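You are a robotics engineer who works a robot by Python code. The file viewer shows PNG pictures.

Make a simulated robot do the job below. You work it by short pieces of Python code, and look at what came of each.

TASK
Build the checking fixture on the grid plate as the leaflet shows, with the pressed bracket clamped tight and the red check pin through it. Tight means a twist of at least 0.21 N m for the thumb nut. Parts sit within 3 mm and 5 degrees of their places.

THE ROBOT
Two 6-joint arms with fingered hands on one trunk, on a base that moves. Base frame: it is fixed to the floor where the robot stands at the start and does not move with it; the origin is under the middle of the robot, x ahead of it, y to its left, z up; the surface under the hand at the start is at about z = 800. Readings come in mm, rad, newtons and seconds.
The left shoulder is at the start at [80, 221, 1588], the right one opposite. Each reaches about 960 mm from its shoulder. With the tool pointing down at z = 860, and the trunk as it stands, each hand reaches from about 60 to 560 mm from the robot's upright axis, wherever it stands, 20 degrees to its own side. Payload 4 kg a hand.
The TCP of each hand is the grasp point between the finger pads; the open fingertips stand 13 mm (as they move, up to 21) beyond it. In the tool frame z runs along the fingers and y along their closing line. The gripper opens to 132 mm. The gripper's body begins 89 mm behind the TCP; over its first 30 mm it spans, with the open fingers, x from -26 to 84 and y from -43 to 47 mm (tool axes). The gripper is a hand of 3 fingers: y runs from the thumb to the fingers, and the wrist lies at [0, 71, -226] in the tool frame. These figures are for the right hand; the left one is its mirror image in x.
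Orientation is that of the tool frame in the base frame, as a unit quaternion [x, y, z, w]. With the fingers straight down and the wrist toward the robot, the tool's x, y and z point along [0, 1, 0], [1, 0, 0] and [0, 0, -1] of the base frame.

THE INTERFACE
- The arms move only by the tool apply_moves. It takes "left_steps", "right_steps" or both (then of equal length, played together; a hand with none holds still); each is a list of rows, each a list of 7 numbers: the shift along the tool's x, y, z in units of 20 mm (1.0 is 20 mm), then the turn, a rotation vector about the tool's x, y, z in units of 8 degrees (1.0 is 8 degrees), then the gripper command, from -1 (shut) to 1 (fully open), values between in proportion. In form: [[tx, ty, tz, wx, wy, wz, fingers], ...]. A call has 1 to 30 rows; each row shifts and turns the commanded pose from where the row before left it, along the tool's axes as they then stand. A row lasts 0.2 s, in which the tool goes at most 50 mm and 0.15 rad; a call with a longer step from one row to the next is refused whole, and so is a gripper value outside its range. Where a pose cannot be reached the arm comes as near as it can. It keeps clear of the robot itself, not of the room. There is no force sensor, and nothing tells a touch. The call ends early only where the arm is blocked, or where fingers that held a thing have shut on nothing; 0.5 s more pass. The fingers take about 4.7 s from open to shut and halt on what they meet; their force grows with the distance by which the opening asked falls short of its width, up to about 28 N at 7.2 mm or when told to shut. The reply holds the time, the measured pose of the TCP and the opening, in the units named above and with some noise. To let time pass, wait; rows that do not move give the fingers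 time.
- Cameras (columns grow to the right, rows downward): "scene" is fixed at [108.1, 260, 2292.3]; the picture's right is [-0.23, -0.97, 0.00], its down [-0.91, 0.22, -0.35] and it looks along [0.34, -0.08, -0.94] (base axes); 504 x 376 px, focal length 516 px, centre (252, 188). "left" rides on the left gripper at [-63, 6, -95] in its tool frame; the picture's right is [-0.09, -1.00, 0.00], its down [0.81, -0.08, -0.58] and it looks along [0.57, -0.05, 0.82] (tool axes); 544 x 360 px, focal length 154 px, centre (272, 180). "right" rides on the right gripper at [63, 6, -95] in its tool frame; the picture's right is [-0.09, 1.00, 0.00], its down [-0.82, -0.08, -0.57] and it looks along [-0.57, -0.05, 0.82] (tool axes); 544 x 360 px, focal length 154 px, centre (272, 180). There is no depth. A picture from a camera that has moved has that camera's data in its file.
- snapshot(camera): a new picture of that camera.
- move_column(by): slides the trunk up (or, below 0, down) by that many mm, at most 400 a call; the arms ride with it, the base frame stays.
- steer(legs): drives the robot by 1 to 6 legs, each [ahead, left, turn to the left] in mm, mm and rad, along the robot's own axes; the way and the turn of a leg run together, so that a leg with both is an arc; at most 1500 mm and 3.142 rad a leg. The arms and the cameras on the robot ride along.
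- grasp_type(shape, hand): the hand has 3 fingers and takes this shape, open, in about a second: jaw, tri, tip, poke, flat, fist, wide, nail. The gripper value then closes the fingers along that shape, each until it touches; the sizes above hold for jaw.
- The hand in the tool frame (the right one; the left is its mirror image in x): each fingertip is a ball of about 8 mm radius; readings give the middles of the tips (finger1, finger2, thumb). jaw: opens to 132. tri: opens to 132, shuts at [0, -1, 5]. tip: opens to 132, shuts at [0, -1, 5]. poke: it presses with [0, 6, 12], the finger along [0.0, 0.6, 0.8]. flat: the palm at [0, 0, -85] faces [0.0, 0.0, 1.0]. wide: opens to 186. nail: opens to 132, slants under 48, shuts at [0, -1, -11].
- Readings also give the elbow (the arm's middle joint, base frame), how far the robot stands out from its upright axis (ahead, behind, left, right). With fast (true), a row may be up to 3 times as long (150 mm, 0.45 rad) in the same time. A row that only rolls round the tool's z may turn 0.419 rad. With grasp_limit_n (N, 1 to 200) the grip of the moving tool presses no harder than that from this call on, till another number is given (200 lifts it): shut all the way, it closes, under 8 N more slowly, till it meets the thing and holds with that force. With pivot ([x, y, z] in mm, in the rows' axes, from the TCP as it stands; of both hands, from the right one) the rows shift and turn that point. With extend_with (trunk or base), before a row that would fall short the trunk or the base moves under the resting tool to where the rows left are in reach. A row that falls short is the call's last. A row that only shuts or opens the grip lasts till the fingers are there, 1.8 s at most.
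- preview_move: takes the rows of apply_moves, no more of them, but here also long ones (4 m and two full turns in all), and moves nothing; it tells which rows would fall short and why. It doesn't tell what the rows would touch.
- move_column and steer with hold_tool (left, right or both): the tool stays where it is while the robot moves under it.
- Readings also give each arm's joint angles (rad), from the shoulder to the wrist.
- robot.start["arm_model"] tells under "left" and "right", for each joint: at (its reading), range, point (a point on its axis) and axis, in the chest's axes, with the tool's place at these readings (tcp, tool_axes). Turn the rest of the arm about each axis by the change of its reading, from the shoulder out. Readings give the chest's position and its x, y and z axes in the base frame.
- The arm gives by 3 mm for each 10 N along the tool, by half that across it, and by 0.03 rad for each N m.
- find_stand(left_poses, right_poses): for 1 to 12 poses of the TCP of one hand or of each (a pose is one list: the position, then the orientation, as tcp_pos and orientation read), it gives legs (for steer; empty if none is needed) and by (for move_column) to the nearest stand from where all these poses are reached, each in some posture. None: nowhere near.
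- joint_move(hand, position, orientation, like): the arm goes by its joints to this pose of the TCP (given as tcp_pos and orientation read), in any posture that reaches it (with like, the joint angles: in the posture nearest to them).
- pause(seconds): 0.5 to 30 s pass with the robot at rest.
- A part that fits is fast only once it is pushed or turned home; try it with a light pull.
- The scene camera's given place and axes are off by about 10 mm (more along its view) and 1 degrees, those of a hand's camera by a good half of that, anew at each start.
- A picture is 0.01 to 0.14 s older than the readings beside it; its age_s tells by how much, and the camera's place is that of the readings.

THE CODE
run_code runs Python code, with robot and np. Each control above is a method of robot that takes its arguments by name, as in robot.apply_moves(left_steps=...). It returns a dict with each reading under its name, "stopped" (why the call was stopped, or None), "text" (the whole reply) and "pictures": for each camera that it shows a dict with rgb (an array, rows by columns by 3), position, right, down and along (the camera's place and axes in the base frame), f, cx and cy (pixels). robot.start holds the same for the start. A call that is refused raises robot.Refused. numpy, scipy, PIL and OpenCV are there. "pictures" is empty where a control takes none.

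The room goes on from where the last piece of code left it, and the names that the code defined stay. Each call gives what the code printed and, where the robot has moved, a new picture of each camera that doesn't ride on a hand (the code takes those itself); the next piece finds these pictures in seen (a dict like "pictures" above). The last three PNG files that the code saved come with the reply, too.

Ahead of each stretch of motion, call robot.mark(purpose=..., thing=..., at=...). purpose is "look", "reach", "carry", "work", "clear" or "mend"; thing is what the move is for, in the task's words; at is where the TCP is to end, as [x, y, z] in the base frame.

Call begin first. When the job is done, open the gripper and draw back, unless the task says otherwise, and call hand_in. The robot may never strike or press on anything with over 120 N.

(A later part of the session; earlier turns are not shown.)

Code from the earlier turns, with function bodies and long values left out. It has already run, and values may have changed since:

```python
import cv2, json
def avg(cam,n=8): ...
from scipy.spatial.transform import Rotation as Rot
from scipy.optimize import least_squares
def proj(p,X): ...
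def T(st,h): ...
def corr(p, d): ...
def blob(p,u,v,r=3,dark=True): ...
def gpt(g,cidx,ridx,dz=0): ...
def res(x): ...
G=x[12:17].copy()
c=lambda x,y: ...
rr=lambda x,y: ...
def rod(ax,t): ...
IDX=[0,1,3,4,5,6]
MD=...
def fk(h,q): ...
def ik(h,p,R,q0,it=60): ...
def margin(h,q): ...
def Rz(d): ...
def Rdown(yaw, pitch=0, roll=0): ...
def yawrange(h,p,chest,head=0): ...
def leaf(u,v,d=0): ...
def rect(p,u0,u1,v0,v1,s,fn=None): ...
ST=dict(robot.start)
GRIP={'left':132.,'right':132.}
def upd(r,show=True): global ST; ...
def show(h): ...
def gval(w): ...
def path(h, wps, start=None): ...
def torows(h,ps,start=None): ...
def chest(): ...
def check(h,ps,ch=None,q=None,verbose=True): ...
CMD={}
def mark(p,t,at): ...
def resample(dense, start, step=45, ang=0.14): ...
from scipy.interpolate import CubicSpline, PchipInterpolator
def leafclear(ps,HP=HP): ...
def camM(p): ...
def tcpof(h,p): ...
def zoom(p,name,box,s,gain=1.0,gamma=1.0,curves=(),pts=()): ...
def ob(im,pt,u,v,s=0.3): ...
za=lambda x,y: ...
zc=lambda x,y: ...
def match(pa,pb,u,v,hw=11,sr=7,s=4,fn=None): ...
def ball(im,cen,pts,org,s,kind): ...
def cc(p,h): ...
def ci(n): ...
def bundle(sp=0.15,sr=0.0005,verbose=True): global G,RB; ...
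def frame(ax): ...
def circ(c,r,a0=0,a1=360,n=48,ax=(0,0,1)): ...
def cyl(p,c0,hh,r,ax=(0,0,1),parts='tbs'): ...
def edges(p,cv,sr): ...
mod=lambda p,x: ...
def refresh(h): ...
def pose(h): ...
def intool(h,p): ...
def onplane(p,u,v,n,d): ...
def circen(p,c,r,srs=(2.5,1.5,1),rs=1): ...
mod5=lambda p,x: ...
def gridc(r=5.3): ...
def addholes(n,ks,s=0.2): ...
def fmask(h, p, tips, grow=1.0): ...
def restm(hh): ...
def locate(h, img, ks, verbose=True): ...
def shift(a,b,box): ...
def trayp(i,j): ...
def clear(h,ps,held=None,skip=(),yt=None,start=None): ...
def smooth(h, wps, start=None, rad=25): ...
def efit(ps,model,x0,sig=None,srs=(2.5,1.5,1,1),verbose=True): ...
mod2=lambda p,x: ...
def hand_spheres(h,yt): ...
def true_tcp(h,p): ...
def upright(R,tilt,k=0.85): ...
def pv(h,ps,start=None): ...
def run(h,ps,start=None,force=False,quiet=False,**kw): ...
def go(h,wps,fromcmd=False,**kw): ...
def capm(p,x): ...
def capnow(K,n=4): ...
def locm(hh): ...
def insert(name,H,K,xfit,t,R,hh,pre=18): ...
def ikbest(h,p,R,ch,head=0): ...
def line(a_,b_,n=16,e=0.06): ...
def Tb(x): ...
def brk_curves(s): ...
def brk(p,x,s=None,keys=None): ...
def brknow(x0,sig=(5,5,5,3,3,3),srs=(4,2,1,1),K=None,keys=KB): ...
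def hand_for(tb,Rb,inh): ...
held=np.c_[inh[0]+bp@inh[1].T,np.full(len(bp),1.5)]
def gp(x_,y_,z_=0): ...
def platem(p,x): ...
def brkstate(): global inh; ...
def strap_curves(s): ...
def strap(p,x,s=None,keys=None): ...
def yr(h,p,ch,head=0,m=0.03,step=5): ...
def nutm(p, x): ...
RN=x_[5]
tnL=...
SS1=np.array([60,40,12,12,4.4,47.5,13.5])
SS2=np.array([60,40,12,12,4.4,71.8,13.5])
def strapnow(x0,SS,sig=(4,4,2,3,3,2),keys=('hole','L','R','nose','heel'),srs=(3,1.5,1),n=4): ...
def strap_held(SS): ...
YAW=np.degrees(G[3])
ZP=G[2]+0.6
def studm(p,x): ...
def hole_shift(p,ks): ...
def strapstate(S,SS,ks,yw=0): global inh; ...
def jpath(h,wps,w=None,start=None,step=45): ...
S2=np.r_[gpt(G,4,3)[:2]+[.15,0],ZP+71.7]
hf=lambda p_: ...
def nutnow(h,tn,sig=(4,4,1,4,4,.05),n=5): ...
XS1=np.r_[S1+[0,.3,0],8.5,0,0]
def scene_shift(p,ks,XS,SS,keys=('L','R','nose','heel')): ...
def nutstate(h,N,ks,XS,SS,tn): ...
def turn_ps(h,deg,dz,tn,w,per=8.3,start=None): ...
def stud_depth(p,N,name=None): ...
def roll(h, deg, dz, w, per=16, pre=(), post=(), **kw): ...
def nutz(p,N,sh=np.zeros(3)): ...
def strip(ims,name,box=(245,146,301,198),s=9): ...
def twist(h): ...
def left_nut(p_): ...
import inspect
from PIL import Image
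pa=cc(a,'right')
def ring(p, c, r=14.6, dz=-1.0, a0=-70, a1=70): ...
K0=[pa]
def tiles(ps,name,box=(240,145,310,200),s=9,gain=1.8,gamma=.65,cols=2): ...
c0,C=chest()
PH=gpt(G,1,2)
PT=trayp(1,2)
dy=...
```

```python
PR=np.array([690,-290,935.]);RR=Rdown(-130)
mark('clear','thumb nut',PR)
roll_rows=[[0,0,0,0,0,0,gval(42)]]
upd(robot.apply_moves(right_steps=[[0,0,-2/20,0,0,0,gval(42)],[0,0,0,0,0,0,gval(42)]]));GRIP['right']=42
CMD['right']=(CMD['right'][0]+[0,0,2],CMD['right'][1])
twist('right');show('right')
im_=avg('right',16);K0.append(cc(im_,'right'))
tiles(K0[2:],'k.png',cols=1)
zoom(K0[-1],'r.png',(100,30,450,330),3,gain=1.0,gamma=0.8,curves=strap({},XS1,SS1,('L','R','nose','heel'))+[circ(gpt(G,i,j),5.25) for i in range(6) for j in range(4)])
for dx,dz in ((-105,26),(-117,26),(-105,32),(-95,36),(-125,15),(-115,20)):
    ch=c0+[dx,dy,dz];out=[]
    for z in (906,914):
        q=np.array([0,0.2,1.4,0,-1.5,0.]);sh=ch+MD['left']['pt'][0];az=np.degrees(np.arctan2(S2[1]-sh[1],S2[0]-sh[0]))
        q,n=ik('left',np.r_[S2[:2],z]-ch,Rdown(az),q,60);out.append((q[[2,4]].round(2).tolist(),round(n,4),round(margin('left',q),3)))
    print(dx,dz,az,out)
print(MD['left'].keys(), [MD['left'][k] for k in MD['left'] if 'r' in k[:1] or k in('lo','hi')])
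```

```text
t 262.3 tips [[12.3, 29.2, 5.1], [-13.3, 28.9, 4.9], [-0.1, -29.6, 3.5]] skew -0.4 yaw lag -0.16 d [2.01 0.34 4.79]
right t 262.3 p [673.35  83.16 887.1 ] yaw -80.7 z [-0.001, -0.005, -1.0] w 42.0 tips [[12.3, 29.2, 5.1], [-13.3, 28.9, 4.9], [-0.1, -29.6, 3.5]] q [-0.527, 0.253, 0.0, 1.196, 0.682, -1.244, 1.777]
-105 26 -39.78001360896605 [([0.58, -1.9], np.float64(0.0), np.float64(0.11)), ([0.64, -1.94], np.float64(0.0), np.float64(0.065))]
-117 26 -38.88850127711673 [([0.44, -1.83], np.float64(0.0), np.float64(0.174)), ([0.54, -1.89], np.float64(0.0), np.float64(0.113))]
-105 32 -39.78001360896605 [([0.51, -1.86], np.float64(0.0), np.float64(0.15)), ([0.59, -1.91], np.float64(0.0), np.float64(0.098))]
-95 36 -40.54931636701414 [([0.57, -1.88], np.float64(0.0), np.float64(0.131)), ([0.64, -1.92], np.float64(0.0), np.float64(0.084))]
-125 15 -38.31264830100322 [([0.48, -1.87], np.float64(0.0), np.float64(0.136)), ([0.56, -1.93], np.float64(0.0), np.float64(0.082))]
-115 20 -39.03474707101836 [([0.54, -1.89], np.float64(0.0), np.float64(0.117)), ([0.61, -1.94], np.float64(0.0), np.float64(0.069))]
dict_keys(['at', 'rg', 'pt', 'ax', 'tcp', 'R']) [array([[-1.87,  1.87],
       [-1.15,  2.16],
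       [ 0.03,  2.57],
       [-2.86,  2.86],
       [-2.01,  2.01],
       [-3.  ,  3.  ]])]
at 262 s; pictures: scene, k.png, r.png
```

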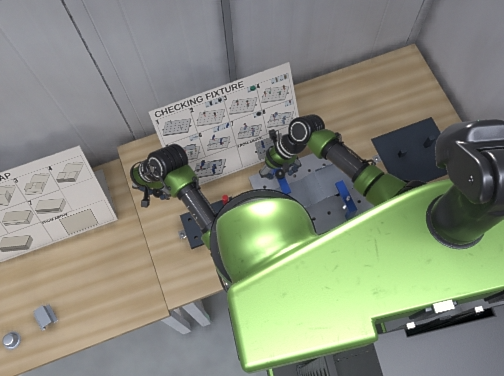

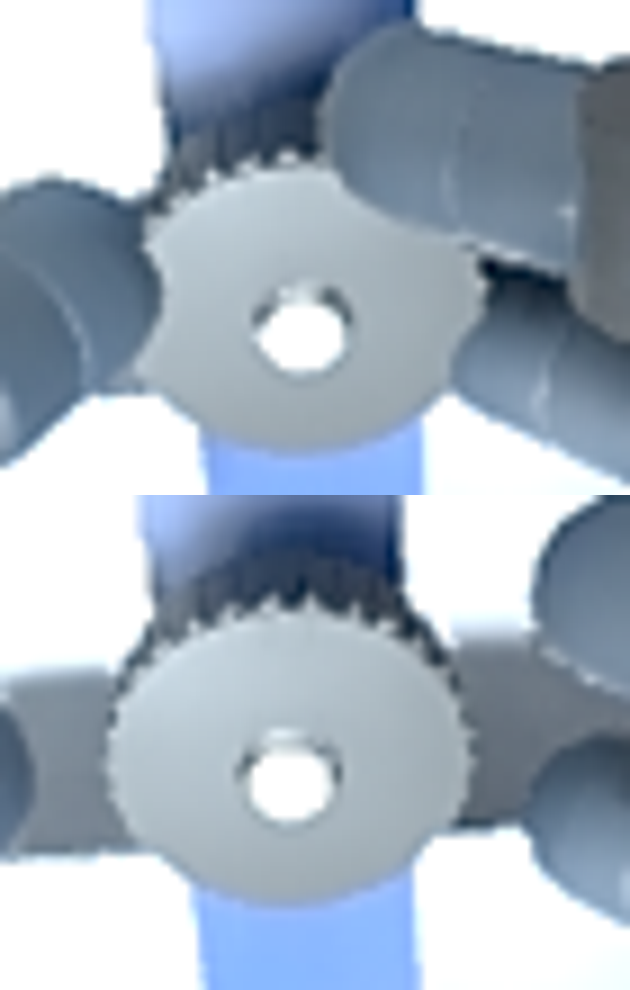

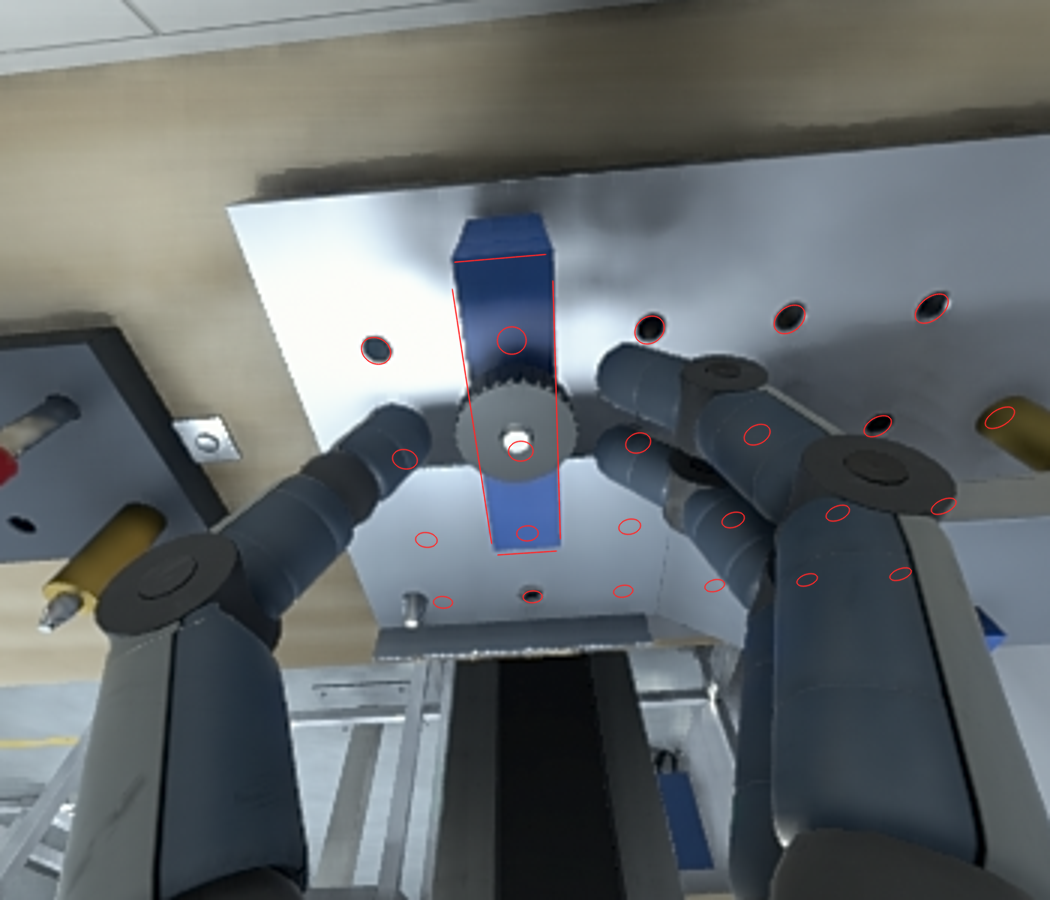

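```python
def spring(pA,pB,mask=None,verbose=True):
    g=lambda p:cv2.cvtColor(np.asarray(p['rgb'],np.float32),cv2.COLOR_RGB2GRAY)
    def nrm(x):
        x=np.log(x+8);x=x-cv2.GaussianBlur(x,(0,0),6);return (128+x*110).clip(0,255).astype(np.uint8)
    A,B=nrm(g(pA)),nrm(g(pB));M=np.full(A.shape,255,np.uint8) if mask is None else mask
    f=cv2.goodFeaturesToTrack(A,300,0.02,5,mask=M);f2,st,er=cv2.calcOpticalFlowPyrLK(A,B,f,None,winSize=(13,13),maxLevel=2)
    f,f2=f[st[:,0]==1,0]+.5,f2[st[:,0]==1,0]+.5
    Rc=np.array([pA['right'],pA['down'],pA['along']]).T
    d=np.c_[(f[:,0]-pA['cx'])/pA['f'],(f[:,1]-pA['cy'])/pA['f'],np.ones(len(f))]@Rc.T
    o=pA['position'];X=o+d*((ZP-o[2])/d[:,2])[:,None]
    L=(X-gpt(G,2.5,1.5))@Rz(YAW);on=(abs(L[:,0])<115)&(abs(L[:,1])<165)
    X[~on]=(o+d*((803-o[2])/d[:,2])[:,None])[~on]
    def res(x):
        Y=(X-o-x[:3])@(Rot.from_rotvec(x[3:]).as_matrix()@Rc)
        return (np.c_[Y[:,0]/Y[:,2]*pA['f']+pA['cx'],Y[:,1]/Y[:,2]*pA['f']+pA['cy']]-f2).ravel()
    sol=least_squares(res,np.zeros(6),loss='cauchy',f_scale=.12,x_scale=[1,1,1,.01,.01,.01])
    if verbose: print('n',len(f),'cam shift',sol.x[:3],'rot deg',np.degrees(sol.x[3:]),'med',np.median(abs(sol.fun)))
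    return f,f2,sol
M=np.zeros((360,544),np.uint8);M[40:150]=255;M[150:235,:170]=255;M[150:235,425:]=255;M[135:,290:370]=0
f,f2,sol=spring(K0[2],K0[3],M)
im=np.asarray(K0[2]['rgb']).astype(np.uint8);im=cv2.resize(im,(1088,720))
for p_,q_,r_ in zip(f,f2,sol.fun.reshape(-1,2)): cv2.line(im,tuple((p_*2).astype(int)),tuple((p_*2+(q_-p_)*8).astype(int)),(0,255,0) if np.hypot(*r_)<.3 else (255,0,0),1);cv2.circle(im,tuple((p_*2).astype(int)),2,(255,255,0))
Image.fromarray(im).save('f.png')
```

```text
n 100 cam shift [-2.84 -1.98  2.45] rot deg [-0.07  0.11 -0.52] med 0.3618734984027583
at 262 s; pictures: f.png
```

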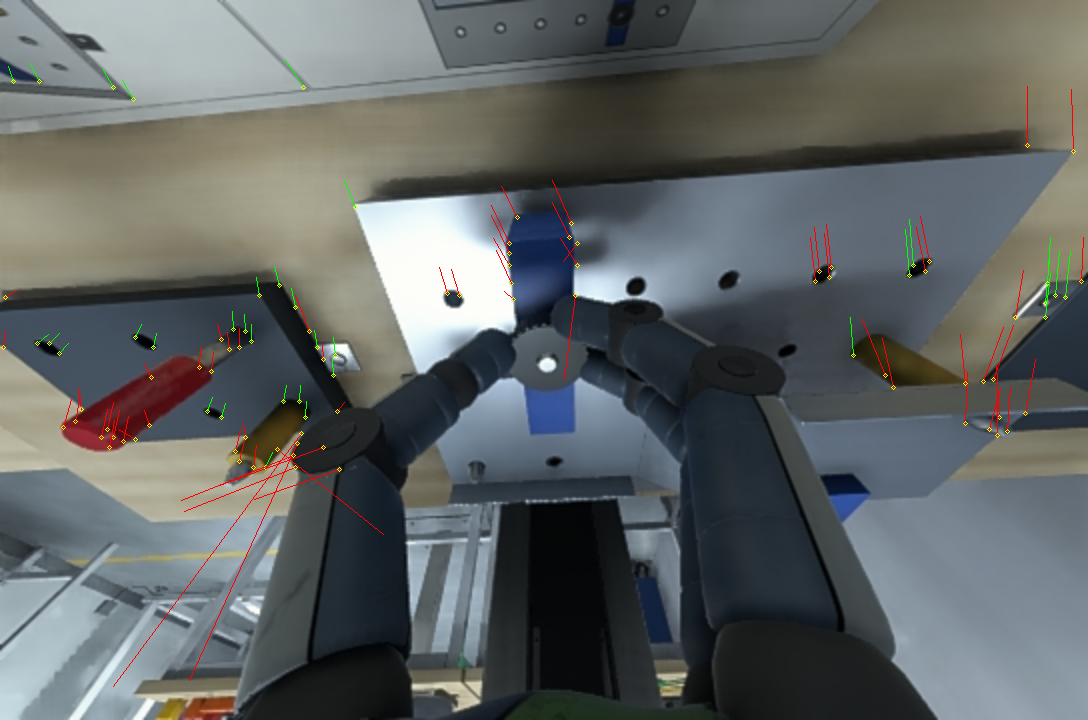

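```python
def spring2(pA,pB,ks):
    g=lambda p:cv2.cvtColor(np.asarray(p['rgb'],np.float32),cv2.COLOR_RGB2GRAY)
    def nrm(x):
        x=np.log(x+8);x=x-cv2.GaussianBlur(x,(0,0),6);return (128+x*110).clip(0,255).astype(np.uint8)
    A,B=nrm(g(pA)),nrm(g(pB));M=np.zeros(A.shape,np.uint8);M[270:350,8:115]=255;M[270:350,465:536]=255
    f=cv2.goodFeaturesToTrack(A,80,0.02,5,mask=M)[:,0]
    Rc=np.array([pA['right'],pA['down'],pA['along']]).T;o=pA['position']
    d=np.c_[(f[:,0]+.5-pA['cx'])/pA['f'],(f[:,1]+.5-pA['cy'])/pA['f'],np.ones(len(f))]@Rc.T
    X=o+d/np.linalg.norm(d,axis=1)[:,None]*1500
    H=np.array([gpt(G,*k) for k in ks]*4);X=np.vstack([X,H]);f=np.vstack([f,proj(pA,H)-.5]).astype(np.float32)
    f2,st,er=cv2.calcOpticalFlowPyrLK(A,B,f[:,None],None,winSize=(15,15),maxLevel=1);f2=f2[:,0]+.5
    def res(x):
        Y=(X-o-x[:3])@(Rot.from_rotvec(x[3:]).as_matrix()@Rc)
        return (np.c_[Y[:,0]/Y[:,2]*pA['f']+pA['cx'],Y[:,1]/Y[:,2]*pA['f']+pA['cy']]-f2).ravel()
    sol=least_squares(res,np.zeros(6),loss='cauchy',f_scale=.2,x_scale=[1,1,1,.01,.01,.01])
    print('n',len(f),'cam shift',sol.x[:3],'rot deg',np.degrees(sol.x[3:]),'=> N m %.2f'%(abs(sol.x[5])/.03),'med',np.median(abs(sol.fun)))
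spring2(K0[2],K0[3],[(0,0),(2,0),(3,0),(4,0),(5,0)])
ps=smooth('right',[(pose('right')[0]+[0,0,62],Rdown(-84),42,25),(np.array([680,-150,950.]),Rdown(-112),42,45),(PR,RR,42,45)],rad=30)
clear('right',ps);print(check('right',ps),len(ps))
```

```text
n 74 cam shift [-2.62 -1.72  2.44] rot deg [-0.12  0.08 -0.61] => N m 0.35 med 0.14695553597167077
clear {'stud1': 17.0, 's1_0': 17.4, 's1_1': 15.7, 's1_2': 16.3, 's1_3': 16.7, 's1_4': 22.0}
check right 11 rows margin 0.59 err 0.0000 maxdq 0.12 [ 0.32  0.01  1.63  0.65 -1.4   1.91]
True 11
at 262 s; pictures: none, as the robot has not moved
```

```python
run('right',ps)
N2=np.r_[S2[:2],ZP+90.3+16.2]
mark('carry','thumb nut',N2+[0,0,10])
r=upd(robot.steer(legs=[[-112,0,0]]));print(r['text'][:400])
c1,C1=chest();print(c1,C1)
```

```text
check right 11 rows margin 0.59 err 0.0000 maxdq 0.12 [ 0.32  0.01  1.63  0.65 -1.4   1.91]
right t 265.2 p [ 690.27 -290.69  932.25] yaw -129.7 z [-0.003, 0.007, -1.0] w 42.6 tips [[12.3, 29.2, 5.1], [-13.3, 28.9, 4.9], [-0.1, -29.6, 3.5]] q [0.333, 0.009, 0.0, 1.634, 0.661, -1.396, 1.901]
   err [ 0.27 -0.69 -2.75] [0.38 0.19 0.27]
time: 267.2
left_tcp_pos: [552.8, 439.7, 967.5]
left_orientation: [0.985, -0.171, -0.002, -0.001]
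left_width: 23.1
left_shape: jaw
left_fingertips: [[-12.6, 16.7, 4.9], [12.0, 18.8, 4.2], [-0.1, -19.9, 3.1]]
left_joint angles: [0.398, 0.019, 0.0, 1.728, -0.52, -1.271, -2.283]
left_elbow: [208.5, 241.3, 1173.3]
right_tcp_pos: [583.6, -289.4, 931.9]
right_orientation: [0.94, -0.34, -0.002, -0.001]
r
[  93.8    0.9 1545.8] [[ 1. -0.  0.]
 [ 0.  1.  0.]
 [-0. -0.  1.]]
at 267 s; pictures: scene
```

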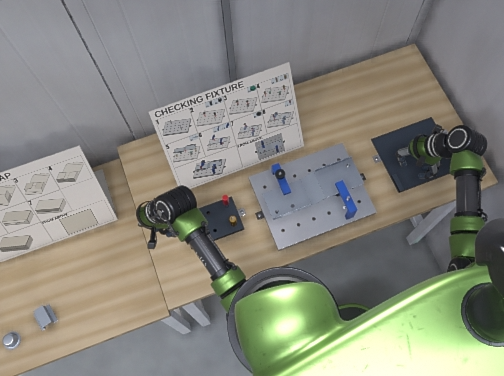

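```python
r=upd(robot.move_column(by=29));c1,C1=chest();print(c1);show('left');show('right')
p,t,R,xn,tn_=nutnow('left',tnL,n=10);print(tnL,tn_)
zoom(p,'n.png',(235,140,315,205),10,gain=1.8,gamma=0.6,curves=nutm(p,xn))
im_=avg('right',10);pr=cc(im_,'right')
zoom(pr,'r.png',(0,0,544,360),2,gain=1.0,gamma=0.8,pts=[S2,np.r_[S2[:2],911.3]])
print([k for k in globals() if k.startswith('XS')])
print([yr('left',np.r_[S2[:2],z],c1) for z in (906,914,945)])
```

```text
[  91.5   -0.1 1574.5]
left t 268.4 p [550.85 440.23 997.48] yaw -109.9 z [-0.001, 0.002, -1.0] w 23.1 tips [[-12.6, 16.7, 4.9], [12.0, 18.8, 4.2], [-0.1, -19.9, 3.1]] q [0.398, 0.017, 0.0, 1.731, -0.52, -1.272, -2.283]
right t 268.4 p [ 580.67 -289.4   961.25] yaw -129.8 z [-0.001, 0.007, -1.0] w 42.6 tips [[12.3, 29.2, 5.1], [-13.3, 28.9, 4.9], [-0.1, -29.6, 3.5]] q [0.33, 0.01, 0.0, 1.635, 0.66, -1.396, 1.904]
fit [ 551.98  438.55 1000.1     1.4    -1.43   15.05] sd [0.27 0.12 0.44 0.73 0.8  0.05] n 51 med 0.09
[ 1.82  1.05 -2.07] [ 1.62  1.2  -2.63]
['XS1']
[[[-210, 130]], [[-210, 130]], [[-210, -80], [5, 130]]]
at 268 s; pictures: scene, n.png, r.png
```

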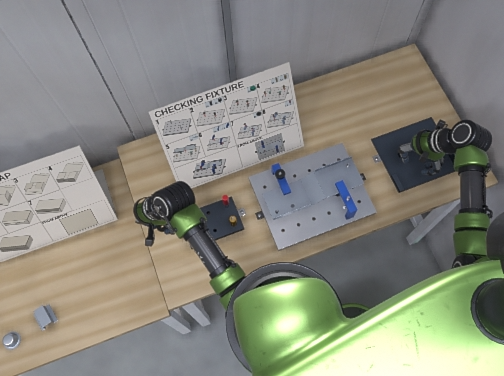

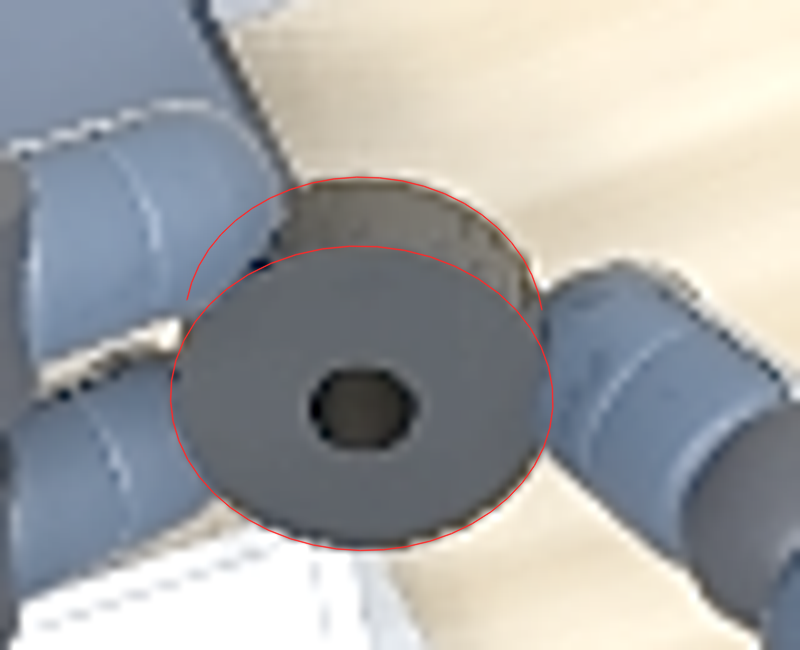

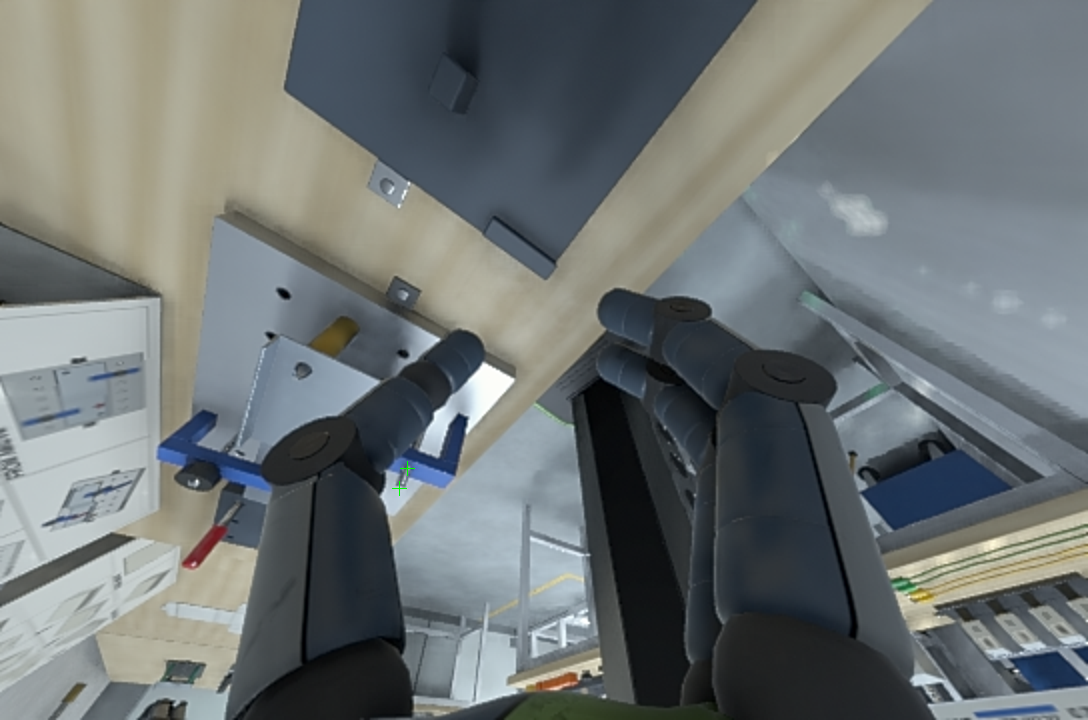

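```python
tnL=(tnL+tn_)/2
RL=Rdown(124)
c_=N2-RL@tnL+[0,0,38]
ps=jpath('left',[(np.array([535,130,1005.]),Rdown(40,-12) if False else Rdown(60)),(c_,RL)],0) if False else jpath('left',[(c_,RL)],0)
print(len(ps));print(np.array([np.r_[p_,np.degrees(np.arccos(-R_[2,2])),np.degrees(np.arctan2(R_[1,1],R_[0,1]))] for p_,R_,_ in ps]).round(0))
held=np.array([[1.7,1.1,4,18.]])
clear('left',ps,held,yt=19);check('left',ps)
print(robot.preview_move(left_steps=torows('left',ps,None)[:30])['text'][:300])
```

```text
Traceback (most recent call last):
  File "code107", line 4, in <module>
    ps=jpath('left',[(np.array([535,130,1005.]),Rdown(40,-12) if False else Rdown(60)),(c_,RL)],0) if False else jpath('left',[(c_,RL)],0)
                                                                                                                 ~~~~~^^^^^^^^^^^^^^^^^^^^
  File "code78", line 5, in jpath
    q,n=ik(h,C.T@(np.array(p2)-c0),C.T@R2,q,200); assert n<1e-3,(n,q,p2);Q.append(q)
                                                         ^^^^^^
AssertionError: (np.float64(0.5751129135495175), array([-0.63,  0.13,  1.51,  0.26, -0.99, -3.  ]), array([545.86, -87.88, 963.2 ]))
at 268 s; pictures: none, as the robot has not moved
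```

```python
def jpath2(h,wps,w=None,start=None,step=45):
    c0,C=chest();p0,R0=start or pose(h);q,_=ik(h,C.T@(p0-c0),C.T@R0,np.array(ST[h+'_joint angles'])[IDX]);Q=[q]
    for p2,R2,q6 in wps:
        q=q.copy();q[5]=q6;q[3]=0
        q,n=ik(h,C.T@(np.array(p2)-c0),C.T@R2,q,300); assert n<1e-3,(n,q,p2);Q.append(q)
    Q=np.array(Q);s=np.r_[0,np.cumsum(np.linalg.norm(np.diff(Q,axis=0),axis=1)**0.7)];print(Q)
    f=PchipInterpolator(s/s[-1],Q)
    w=GRIP[h] if w is None else w;d=[]
    for s in np.linspace(0,1,900)[1:]:
        t,R,_,_=fk(h,f(s)); d.append((c0+C@t,C@R,w))
    d[-1]=(np.array(p2,float),R2,w)
    return resample(d,(p0,R0),step)
def lst(ps): print(np.array([np.r_[p_,np.degrees(np.arccos(-R_[2,2])),np.degrees(np.arctan2(R_[1,1],R_[0,1]))] for p_,R_,_ in ps]).round(0))
ps=jpath2('left',[(c_,RL,2.5)],0);print(len(ps));lst(ps)
held=np.array([[1.7,1.1,4,18.]])
clear('left',ps,held,yt=19);check('left',ps)
print(robot.preview_move(left_steps=torows('left',ps,None)[:30])['text'][:300])
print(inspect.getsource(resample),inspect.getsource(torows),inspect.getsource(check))
```

```text
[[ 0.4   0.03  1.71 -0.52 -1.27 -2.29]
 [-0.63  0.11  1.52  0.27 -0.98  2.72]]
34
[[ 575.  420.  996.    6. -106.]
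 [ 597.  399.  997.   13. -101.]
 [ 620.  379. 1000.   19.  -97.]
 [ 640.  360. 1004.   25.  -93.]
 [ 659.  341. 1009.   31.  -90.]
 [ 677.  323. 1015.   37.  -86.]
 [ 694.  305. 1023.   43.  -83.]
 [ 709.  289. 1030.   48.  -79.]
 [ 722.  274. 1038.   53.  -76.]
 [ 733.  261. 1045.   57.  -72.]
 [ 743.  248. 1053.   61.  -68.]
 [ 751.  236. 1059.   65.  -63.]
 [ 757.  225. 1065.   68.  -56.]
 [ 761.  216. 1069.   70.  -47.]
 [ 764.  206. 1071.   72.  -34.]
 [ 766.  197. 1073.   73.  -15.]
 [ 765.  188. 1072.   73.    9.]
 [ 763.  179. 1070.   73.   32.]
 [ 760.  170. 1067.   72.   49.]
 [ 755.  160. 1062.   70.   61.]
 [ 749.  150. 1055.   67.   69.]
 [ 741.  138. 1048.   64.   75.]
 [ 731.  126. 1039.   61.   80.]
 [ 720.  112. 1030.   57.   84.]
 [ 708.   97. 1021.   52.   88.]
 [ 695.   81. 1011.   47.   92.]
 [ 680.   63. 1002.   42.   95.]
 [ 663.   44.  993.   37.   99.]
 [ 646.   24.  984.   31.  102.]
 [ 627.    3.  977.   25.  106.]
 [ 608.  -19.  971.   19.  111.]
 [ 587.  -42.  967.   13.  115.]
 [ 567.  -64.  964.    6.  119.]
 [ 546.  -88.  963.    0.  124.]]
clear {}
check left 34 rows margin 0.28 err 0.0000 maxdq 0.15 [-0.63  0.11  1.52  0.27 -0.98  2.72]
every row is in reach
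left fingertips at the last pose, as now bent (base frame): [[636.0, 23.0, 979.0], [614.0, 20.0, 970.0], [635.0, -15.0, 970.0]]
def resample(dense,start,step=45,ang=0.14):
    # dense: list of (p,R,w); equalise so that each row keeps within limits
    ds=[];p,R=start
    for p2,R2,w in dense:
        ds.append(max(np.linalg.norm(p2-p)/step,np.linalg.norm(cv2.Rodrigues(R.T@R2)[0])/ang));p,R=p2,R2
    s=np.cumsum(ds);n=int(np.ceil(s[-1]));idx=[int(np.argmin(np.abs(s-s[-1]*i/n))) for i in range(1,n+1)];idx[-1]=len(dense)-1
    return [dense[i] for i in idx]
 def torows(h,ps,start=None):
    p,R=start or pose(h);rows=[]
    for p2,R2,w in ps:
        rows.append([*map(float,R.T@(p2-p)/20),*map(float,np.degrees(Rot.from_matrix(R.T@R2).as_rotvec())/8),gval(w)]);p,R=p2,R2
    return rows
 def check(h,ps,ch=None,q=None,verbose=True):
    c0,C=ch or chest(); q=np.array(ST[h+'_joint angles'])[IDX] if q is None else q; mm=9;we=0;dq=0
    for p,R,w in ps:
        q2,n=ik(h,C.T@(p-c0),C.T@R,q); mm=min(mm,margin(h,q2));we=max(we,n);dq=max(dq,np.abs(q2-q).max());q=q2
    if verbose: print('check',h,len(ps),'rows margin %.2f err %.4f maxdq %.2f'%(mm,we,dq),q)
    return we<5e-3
at 268 s; pictures: scene
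```

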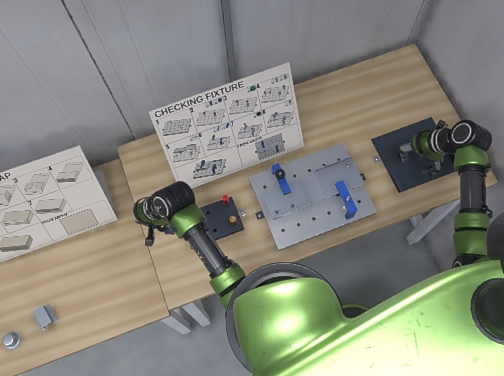

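```python
def rollpath(h,p1,y0,y1,lean,bulge,w,start=None,ease=1.0):
    p0,R0=start or pose(h);c0,C=chest();sh=c0+C@MD[h]['pt'][0];d=[]
    E=Rot.from_matrix(R0@Rdown(y0).T).as_rotvec()
    S=np.linspace(0,1,600);U=1-(1-S)**ease
    P=p0+(p1-p0)*U[:,None]+np.array(bulge)*(4*U*(1-U))[:,None];Y=y0+(y1-y0)*S
    AZ=np.arctan2(P[:,1]-sh[1],P[:,0]-sh[0]);rel=Y-np.degrees(AZ);B=np.cos(np.radians(rel.clip(-130,130)*90/130))**2
    B=(B-B[0]*(1-S)-B[-1]*S)
    for s,p,y,az,b in list(zip(S,P,Y,AZ,B))[1:]:
        L=Rot.from_rotvec(np.radians(lean)*b*np.array([np.sin(az),-np.cos(az),0])).as_matrix()
        d.append((p,Rot.from_rotvec(E*(1-s)).as_matrix()@L@Rdown(y),w))
    return resample(d,(p0,R0),45,0.146)
for lean,bu in ((10,[50,0,0]),(15,[50,0,0]),(15,[70,0,-5]),(20,[40,0,0])):
    ps=rollpath('left',c_,-110,124,lean,bu,0,ease=1.5);check('left',ps)
```

```text
check left 29 rows margin 0.00 err 0.2452 maxdq 0.20 [-0.63  0.11  1.52  0.27 -0.98  2.72]
check left 29 rows margin 0.00 err 0.1557 maxdq 0.20 [-0.63  0.11  1.52  0.27 -0.98  2.72]
check left 29 rows margin 0.00 err 0.1111 maxdq 0.21 [-0.63  0.11  1.52  0.27 -0.98  2.72]
check left 29 rows margin 0.00 err 0.0670 maxdq 0.20 [-0.63  0.11  1.52  0.27 -0.98  2.72]
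at 268 s; pictures: none, as the robot has not moved
```

```python
for lean,bu,e_ in ((25,[60,0,0],1.5),(20,[70,0,-5],2.2),(20,[50,0,0],3),(15,[70,0,0],3),(25,[50,0,0],2.2)):
    ps=rollpath('left',c_,-110,124,lean,bu,0,ease=e_);print(lean,bu,e_);check('left',ps);clear('left',ps,held,yt=19)
```

```text
25 [60, 0, 0] 1.5
check left 30 rows margin 0.04 err 0.0001 maxdq 0.20 [-0.63  0.11  1.52  0.27 -0.98  2.72]
clear {}
20 [70, 0, -5] 2.2
check left 29 rows margin 0.00 err 0.0043 maxdq 0.24 [-0.63  0.11  1.52  0.27 -0.98  2.72]
clear {}
20 [50, 0, 0] 3
check left 30 rows margin 0.00 err 0.0224 maxdq 0.22 [-0.63  0.11  1.52  0.27 -0.98  2.72]
clear {}
15 [70, 0, 0] 3
check left 30 rows margin 0.00 err 0.0913 maxdq 0.20 [-0.63  0.11  1.52  0.27 -0.98  2.72]
clear {}
25 [50, 0, 0] 2.2
check left 30 rows margin 0.05 err 0.0001 maxdq 0.23 [-0.63  0.11  1.52  0.27 -0.98  2.72]
clear {}
at 268 s; pictures: none, as the robot has not moved
```

```python
ps=rollpath('left',c_,-110,124,27,[60,0,0],0,ease=1.9);clear('left',ps,held,yt=19)
mark('carry','thumb nut',c_)
run('left',ps,grasp_limit_n=15)
XS2=np.r_[S2,YAW-180+0.8,0,0]
im_=avg('left',10);p=cc(im_,'left')
zoom(p,'l.png',(120,20,420,260),4,gain=1.1,gamma=0.8,curves=strap({},XS2,SS2,('L','R','nose','heel'))+[circ(gpt(G,i,j),5.25) for i in range(6) for j in range(4)]+[circ(np.r_[S2[:2],911.3],4)])
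```

```text
clear {}
check left 30 rows margin 0.08 err 0.0001 maxdq 0.22 [-0.63  0.11  1.52  0.27 -0.98  2.72]
left t 275.1 p [546.24 -87.98 961.59] yaw 123.9 z [0.0, 0.0, -1.0] w 23.1 tips [[-12.6, 16.7, 4.9], [12.0, 18.8, 4.2], [-0.1, -19.9, 3.1]] q [-0.642, 0.105, 0.0, 1.529, 0.258, -0.976, 2.73]
   err [ 0.38 -0.1  -1.61] [ 0.   -0.01 -0.13]
at 275 s; pictures: scene, l.png
```

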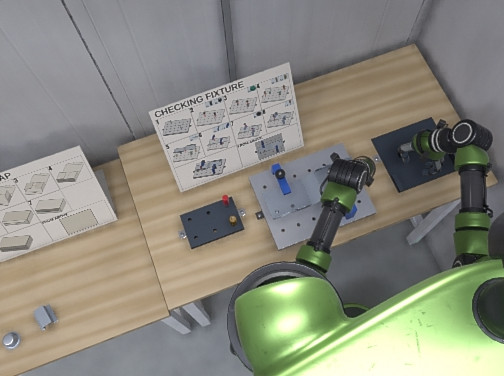

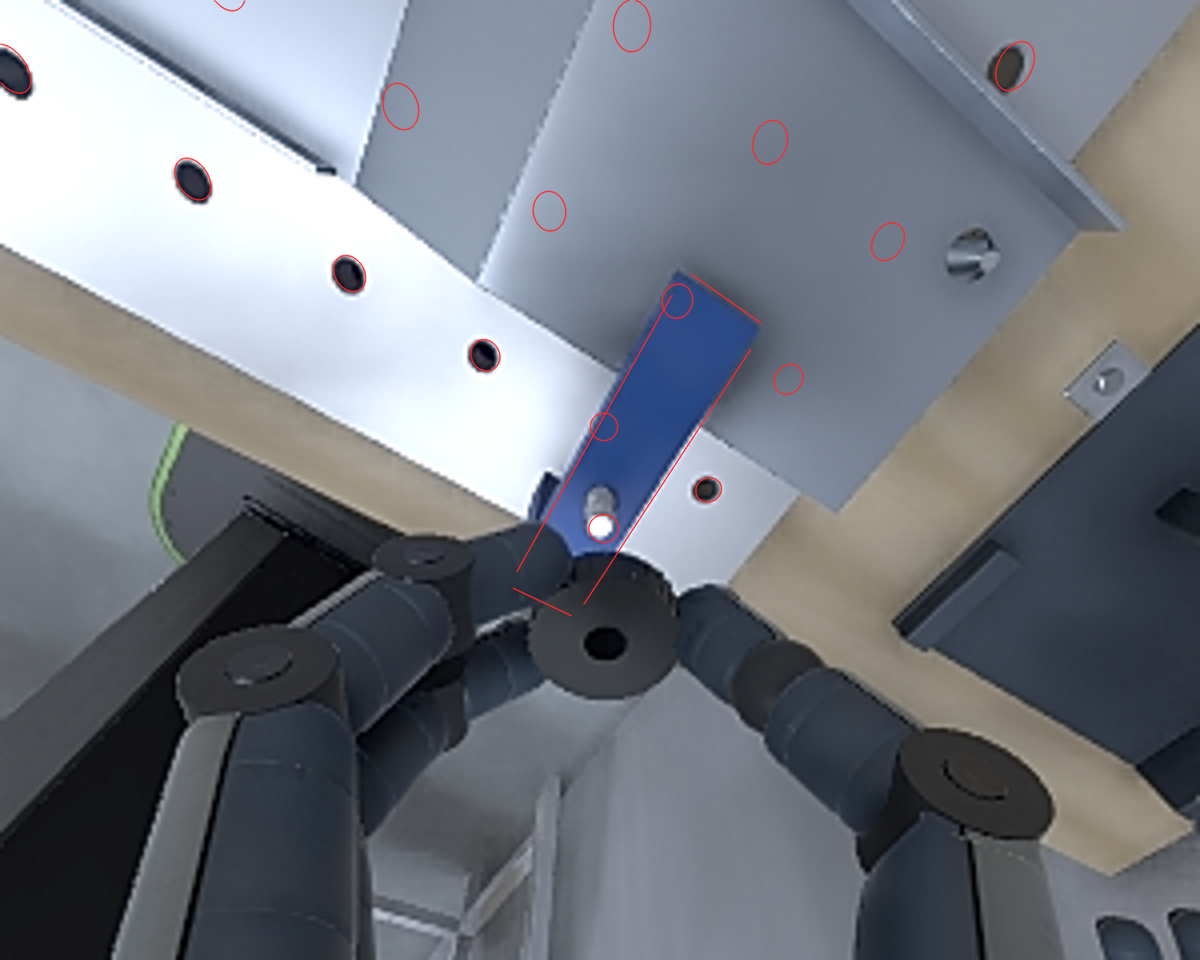

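```python
K2=[(0,3),(1,3),(2,3),(3,3),(5,3),(5,0)]
p,t,R=locate('left',im_,K2);p['mask']=fmask('left',im_,ST['left_fingertips'])
xs=efit([p],lambda p,x:strap({},x,SS2,('L','R','nose')),np.r_[S2[:2],892.4,XS2[3:]],[.7,.7,.5,2,.1,.1],srs=(2,1,1))
xt=efit([dict(p,mask=None)],lambda p,x:[circ(x[:3],x[3],n=28)],np.r_[S2[:2],911.3,3.3],[2,2,.3,.5],srs=(1.5,1,.8))
xn=efit([p],nutm,np.r_[t+R@tnL,0,0,RN],(4,4,1,4,4,.05),srs=(3,1.5,1));print(R.T@(xn[:3]-t),tnL, gpt(G,4,3), t-CMD['left'][0])
zoom(p,'l.png',(220,70,330,210),8,gain=1.1,gamma=0.7,curves=strap({},xs,SS2,('L','R','nose'))+[circ(xt[:3],xt[3]),circ(np.r_[xt[:2],xs[2]],4)]+nutm(p,xn))
```

```text
pose shift [ 1.55 -0.59  2.01] r 5.45
fit [ 544.32  -87.82  893.3  -171.23    0.02    0.01] sd [0.1  0.17 0.46 0.25 0.1  0.1 ] n 45 med 0.25
fit [544.4  -87.84 911.29   3.24] sd [0.14 0.13 0.3  0.06] n 28 med 0.05
fit [545.73 -88.48 966.14  -2.02   0.53  15.05] sd [0.22 0.19 0.42 0.67 0.82 0.05] n 49 med 0.11
[ 1.67  1.23 -2.53] [ 1.72  1.13 -2.35] [543.66 -87.91 820.45] [ 1.93 -0.69  0.4 ]
at 275 s; pictures: l.png
```

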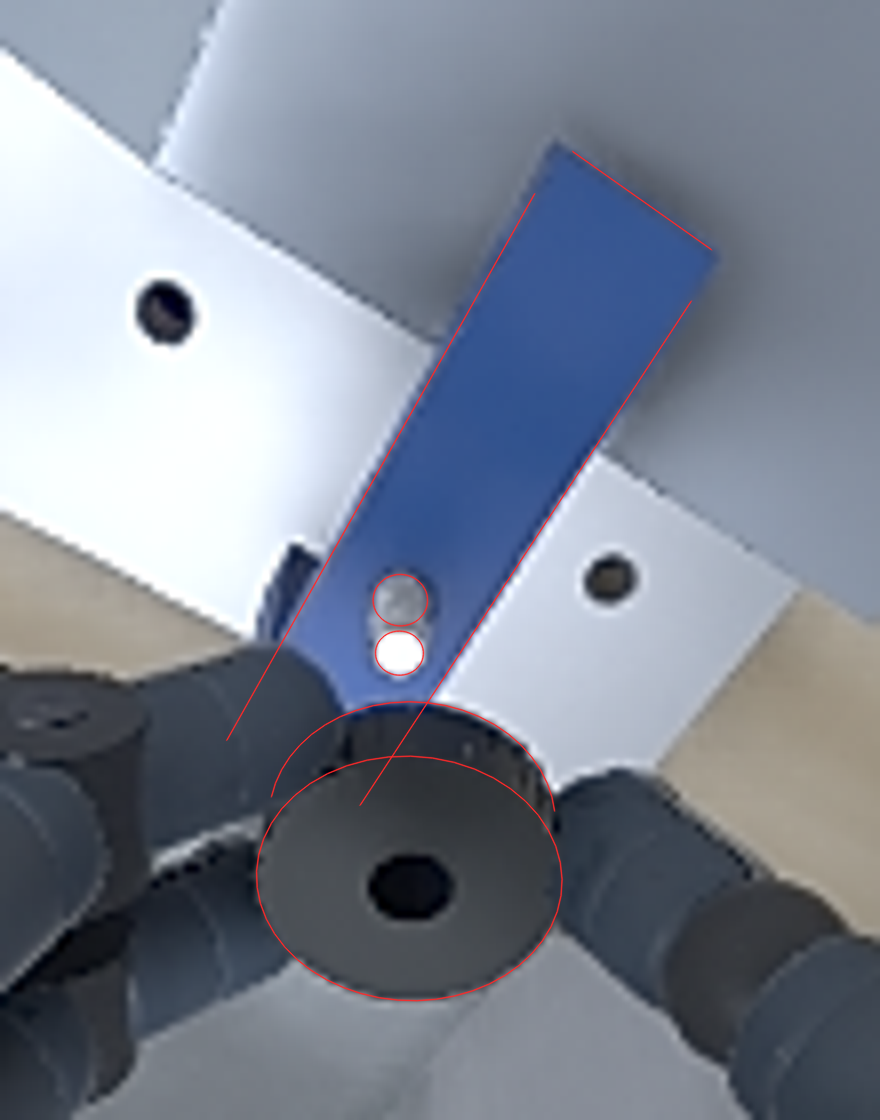

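```python
XS2=xs.copy();XS2[4:]=0;N2=np.r_[xt[:2],911.3+16.2];tnL=np.array([1.68,1.2,-2.4])
RL2=upright(R,xn[3:5],.6)
c_=N2-RL2@tnL
mark('carry','thumb nut',c_+[0,0,-14])
CMD['left']=(t,R)
go('left',[(c_+[0,0,12],RL2,0,14),(c_+[0,0,4],RL2,0,5)],fromcmd=True,quiet=True)
K2=[(1,3),(2,3),(3,3),(5,3),(5,0)]
def ns2(n=8):
    p,t,R,xn,tn2=nutnow('left',tnL,n=n);s=scene_shift(p,K2,XS2,SS2,('L','R','nose'));sh=s[:3];t=t-sh
    e=t+R@tnL-N2;print('  shift',-sh,'strap yaw %.1f'%(XS2[3]+s[3]),'nominal',e,'seen',xn[:3]-sh-N2,'tn',tn2,'act-cmd',t-CMD['left'][0],ST['left_width'])
    p['position']=p['position']-sh;xn[:3]-=sh
    zoom(p,'l.png',(170,30,380,220),5,gain=1.1,gamma=0.7,curves=strap({},XS2+[0,0,0,s[3],0,0],SS2,('L','R','nose'))+[circ(gpt(G,*k),5.25) for k in K2]+nutm(p,xn))
    return p,t,R,e,xn
p,t,R,e,xn=ns2()
pr=cc(avg('right',10),'right');zoom(pr,'r.png',(170,200,250,280),9,gain=1.2,gamma=0.7)
```

```text
fit [541.8  -85.27 929.77  -1.14  -0.22  15.05] sd [0.27 0.2  0.45 0.89 0.83 0.05] n 44 med 0.11
  shift [ 1.28 -1.06  0.53] strap yaw -171.2 nominal [-1.51  1.36  2.35] seen [-1.32  1.51  2.79] tn [ 1.44  1.23 -2.84] act-cmd [-1.51  1.35 -1.65] 23.1
at 277 s; pictures: scene, l.png, r.png
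```

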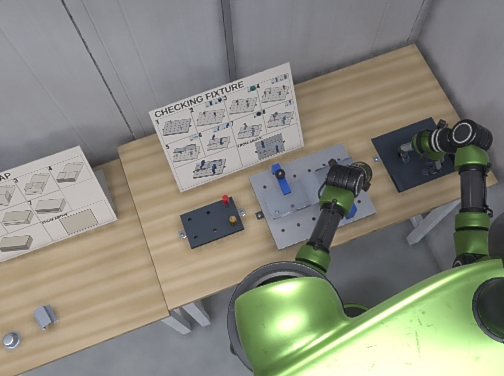

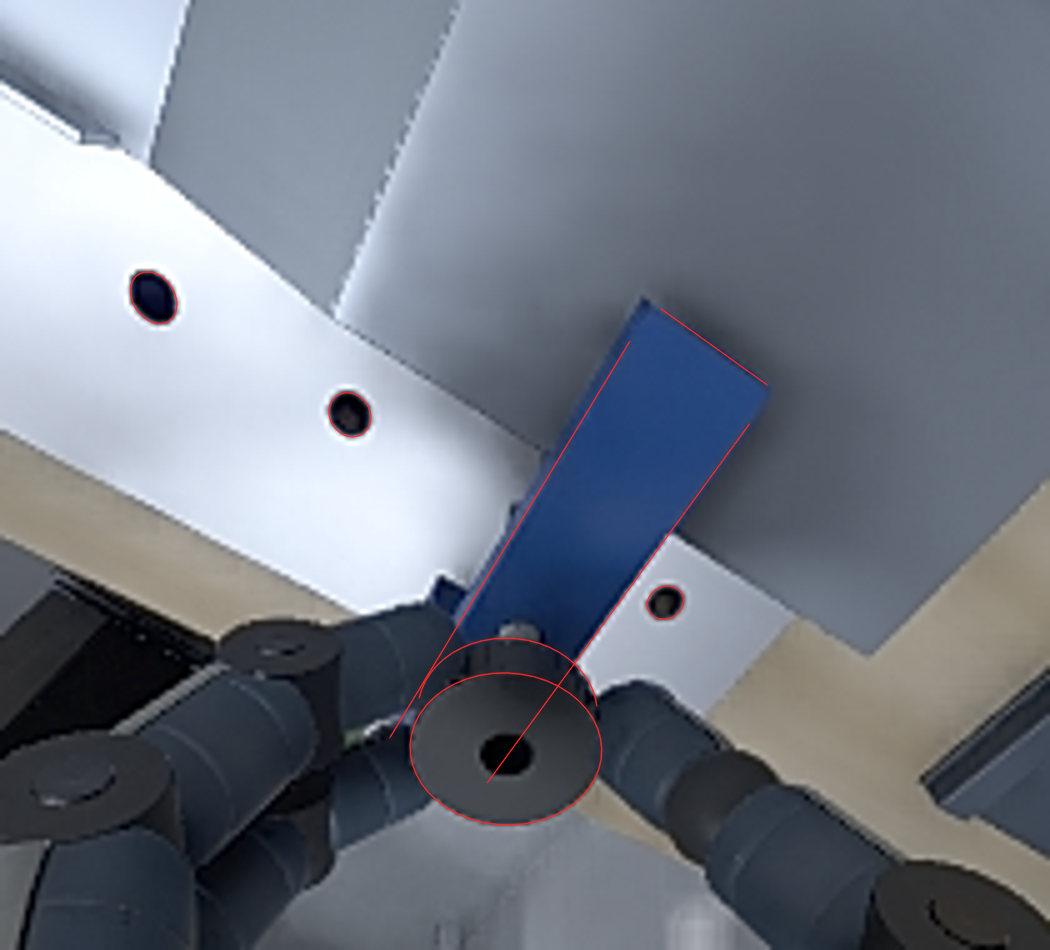

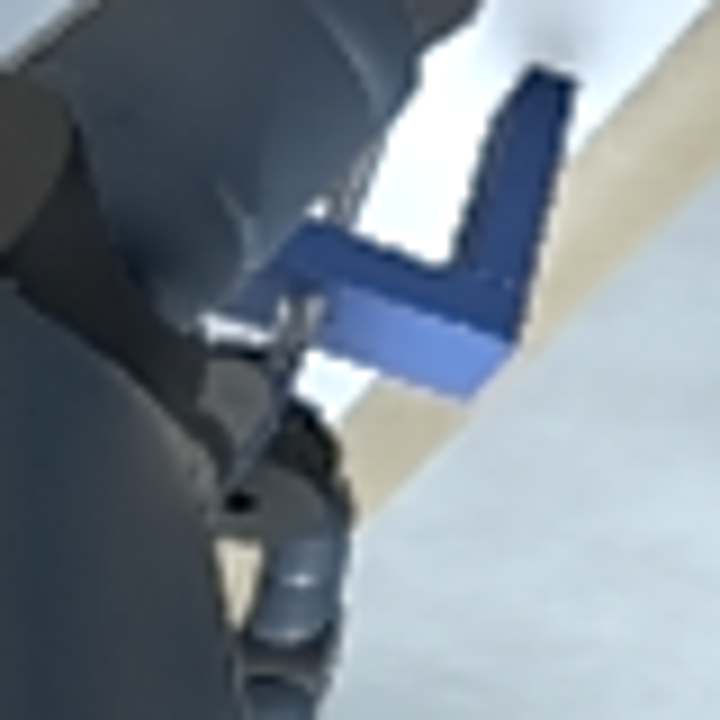

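```python
c_=CMD['left'][0]+[1.2,-1.3,-0.7]
go('left',[(c_,RL2,0,5)],fromcmd=True,quiet=True)
p,t,R,e,xn=ns2();ee=(e+xn[:3]-N2)/2
if np.hypot(ee[0]+.25,ee[1])<1.1:
    c_=c_-[0.6*(ee[0]+.25),0.6*ee[1],ee[2]]
    go('left',[(c_+[0,0,0.5],RL2,0,3),(c_+[0,0,-7],RL2,0,2.5)],fromcmd=True,quiet=True)
    p,t,R,e,xn=ns2()
pr=cc(avg('right',10),'right');zoom(pr,'r.png',(170,200,250,280),9,gain=1.2,gamma=0.7)
```

```text
fit [544.64 -86.73 929.11   0.53  -1.43  15.05] sd [0.28 0.2  0.45 0.81 0.7  0.05] n 51 med 0.14
  shift [ 0.51 -0.25  0.92] strap yaw -171.4 nominal [0.24 0.82 1.98] seen [0.76 0.86 2.53] tn [ 1.24  0.95 -2.96] act-cmd [-0.96  2.12 -1.32] 23.1
at 277 s; pictures: scene, l.png, r.png
```

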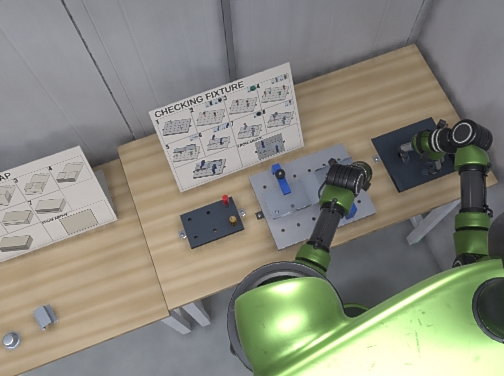

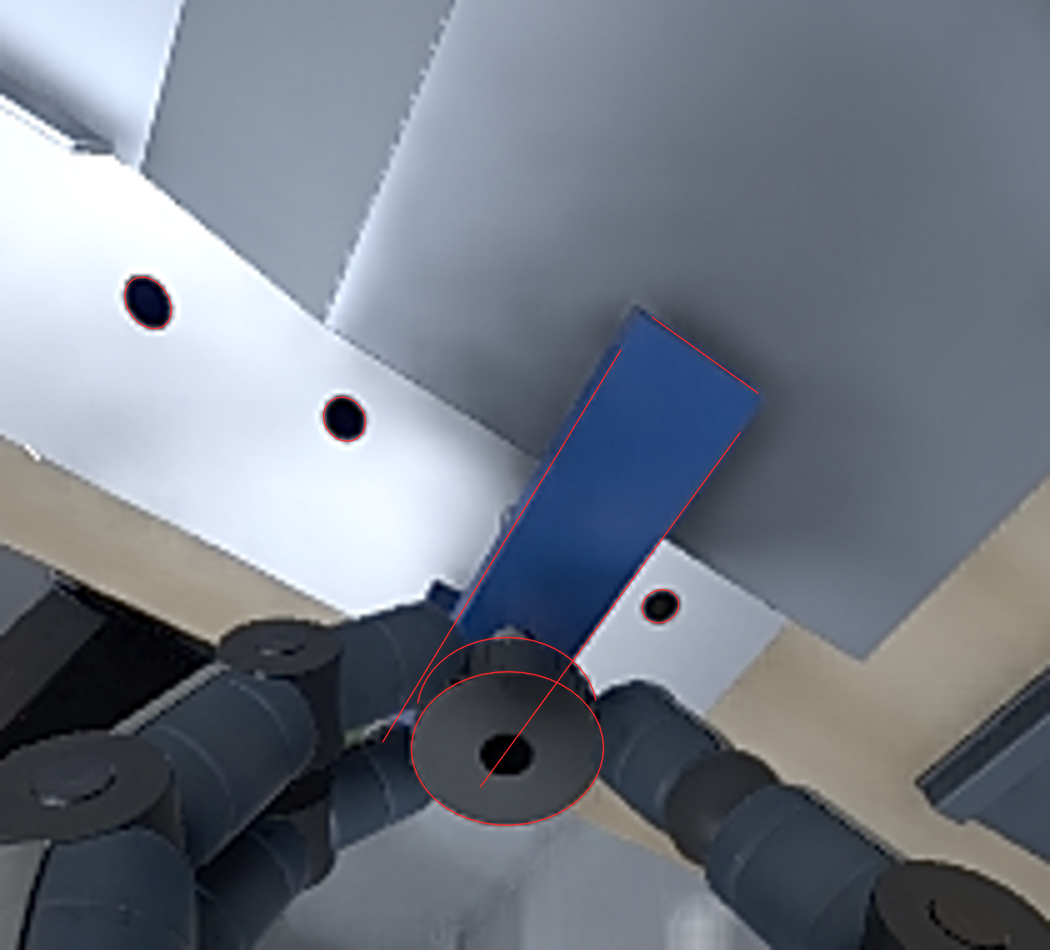

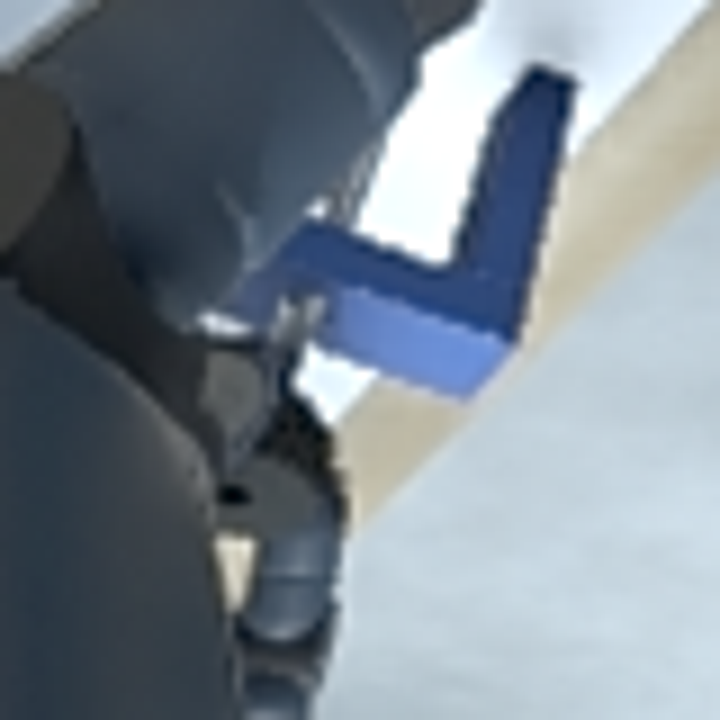

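```python
c_=CMD['left'][0]-[0.4,0.65,2.2]
go('left',[(c_+[0,0,1],RL2,0,3),(c_+[0,0,-6.5],RL2,0,2.5)],fromcmd=True,quiet=True)
p,t,R,e,xn=ns2()
if xn[2]-N2[2]<-4.5 and np.hypot(*xn[3:5])<4:
    go('left',[(c_+[0,0,-16.5],RL2,0,3.4)],fromcmd=True,quiet=True);p,t,R,e,xn=ns2()
show('left')
pr=cc(avg('right',10),'right');zoom(pr,'r.png',(170,200,250,280),9,gain=1.2,gamma=0.7)
```

```text
fit [543.71 -88.12 921.37  -1.1   -0.73  15.05] sd [0.27 0.2  0.45 0.86 0.71 0.05] n 50 med 0.11
  shift [-0.01 -0.08 -0.02] strap yaw -171.6 nominal [-0.77 -0.29 -6.36] seen [-0.7  -0.36 -6.15] tn [ 1.67  1.11 -2.61] act-cmd [-1.56  1.65 -0.96] 23.1
fit [544.05 -87.37 914.04  -0.97  -0.52  15.05] sd [0.27 0.2  0.46 0.73 0.82 0.05] n 49 med 0.11
  shift [ 0.01 -0.28  0.75] strap yaw -171.8 nominal [ -0.35  -0.   -13.4 ] seen [ -0.34   0.19 -12.71] tn [ 1.57  1.36 -3.1 ] act-cmd [-1.14  1.94  2.01] 23.1
left t 279.5 p [546.06 -87.61 910.91] yaw 123.9 z [-0.017, 0.003, -1.0] w 23.1 tips [[-12.6, 16.7, 4.9], [12.0, 18.8, 4.2], [-0.4, -18.9, 3.0]] q [-0.639, 0.131, 0.0, 1.346, 0.298, -0.843, 2.679]
at 280 s; pictures: scene, l.png, r.png
```

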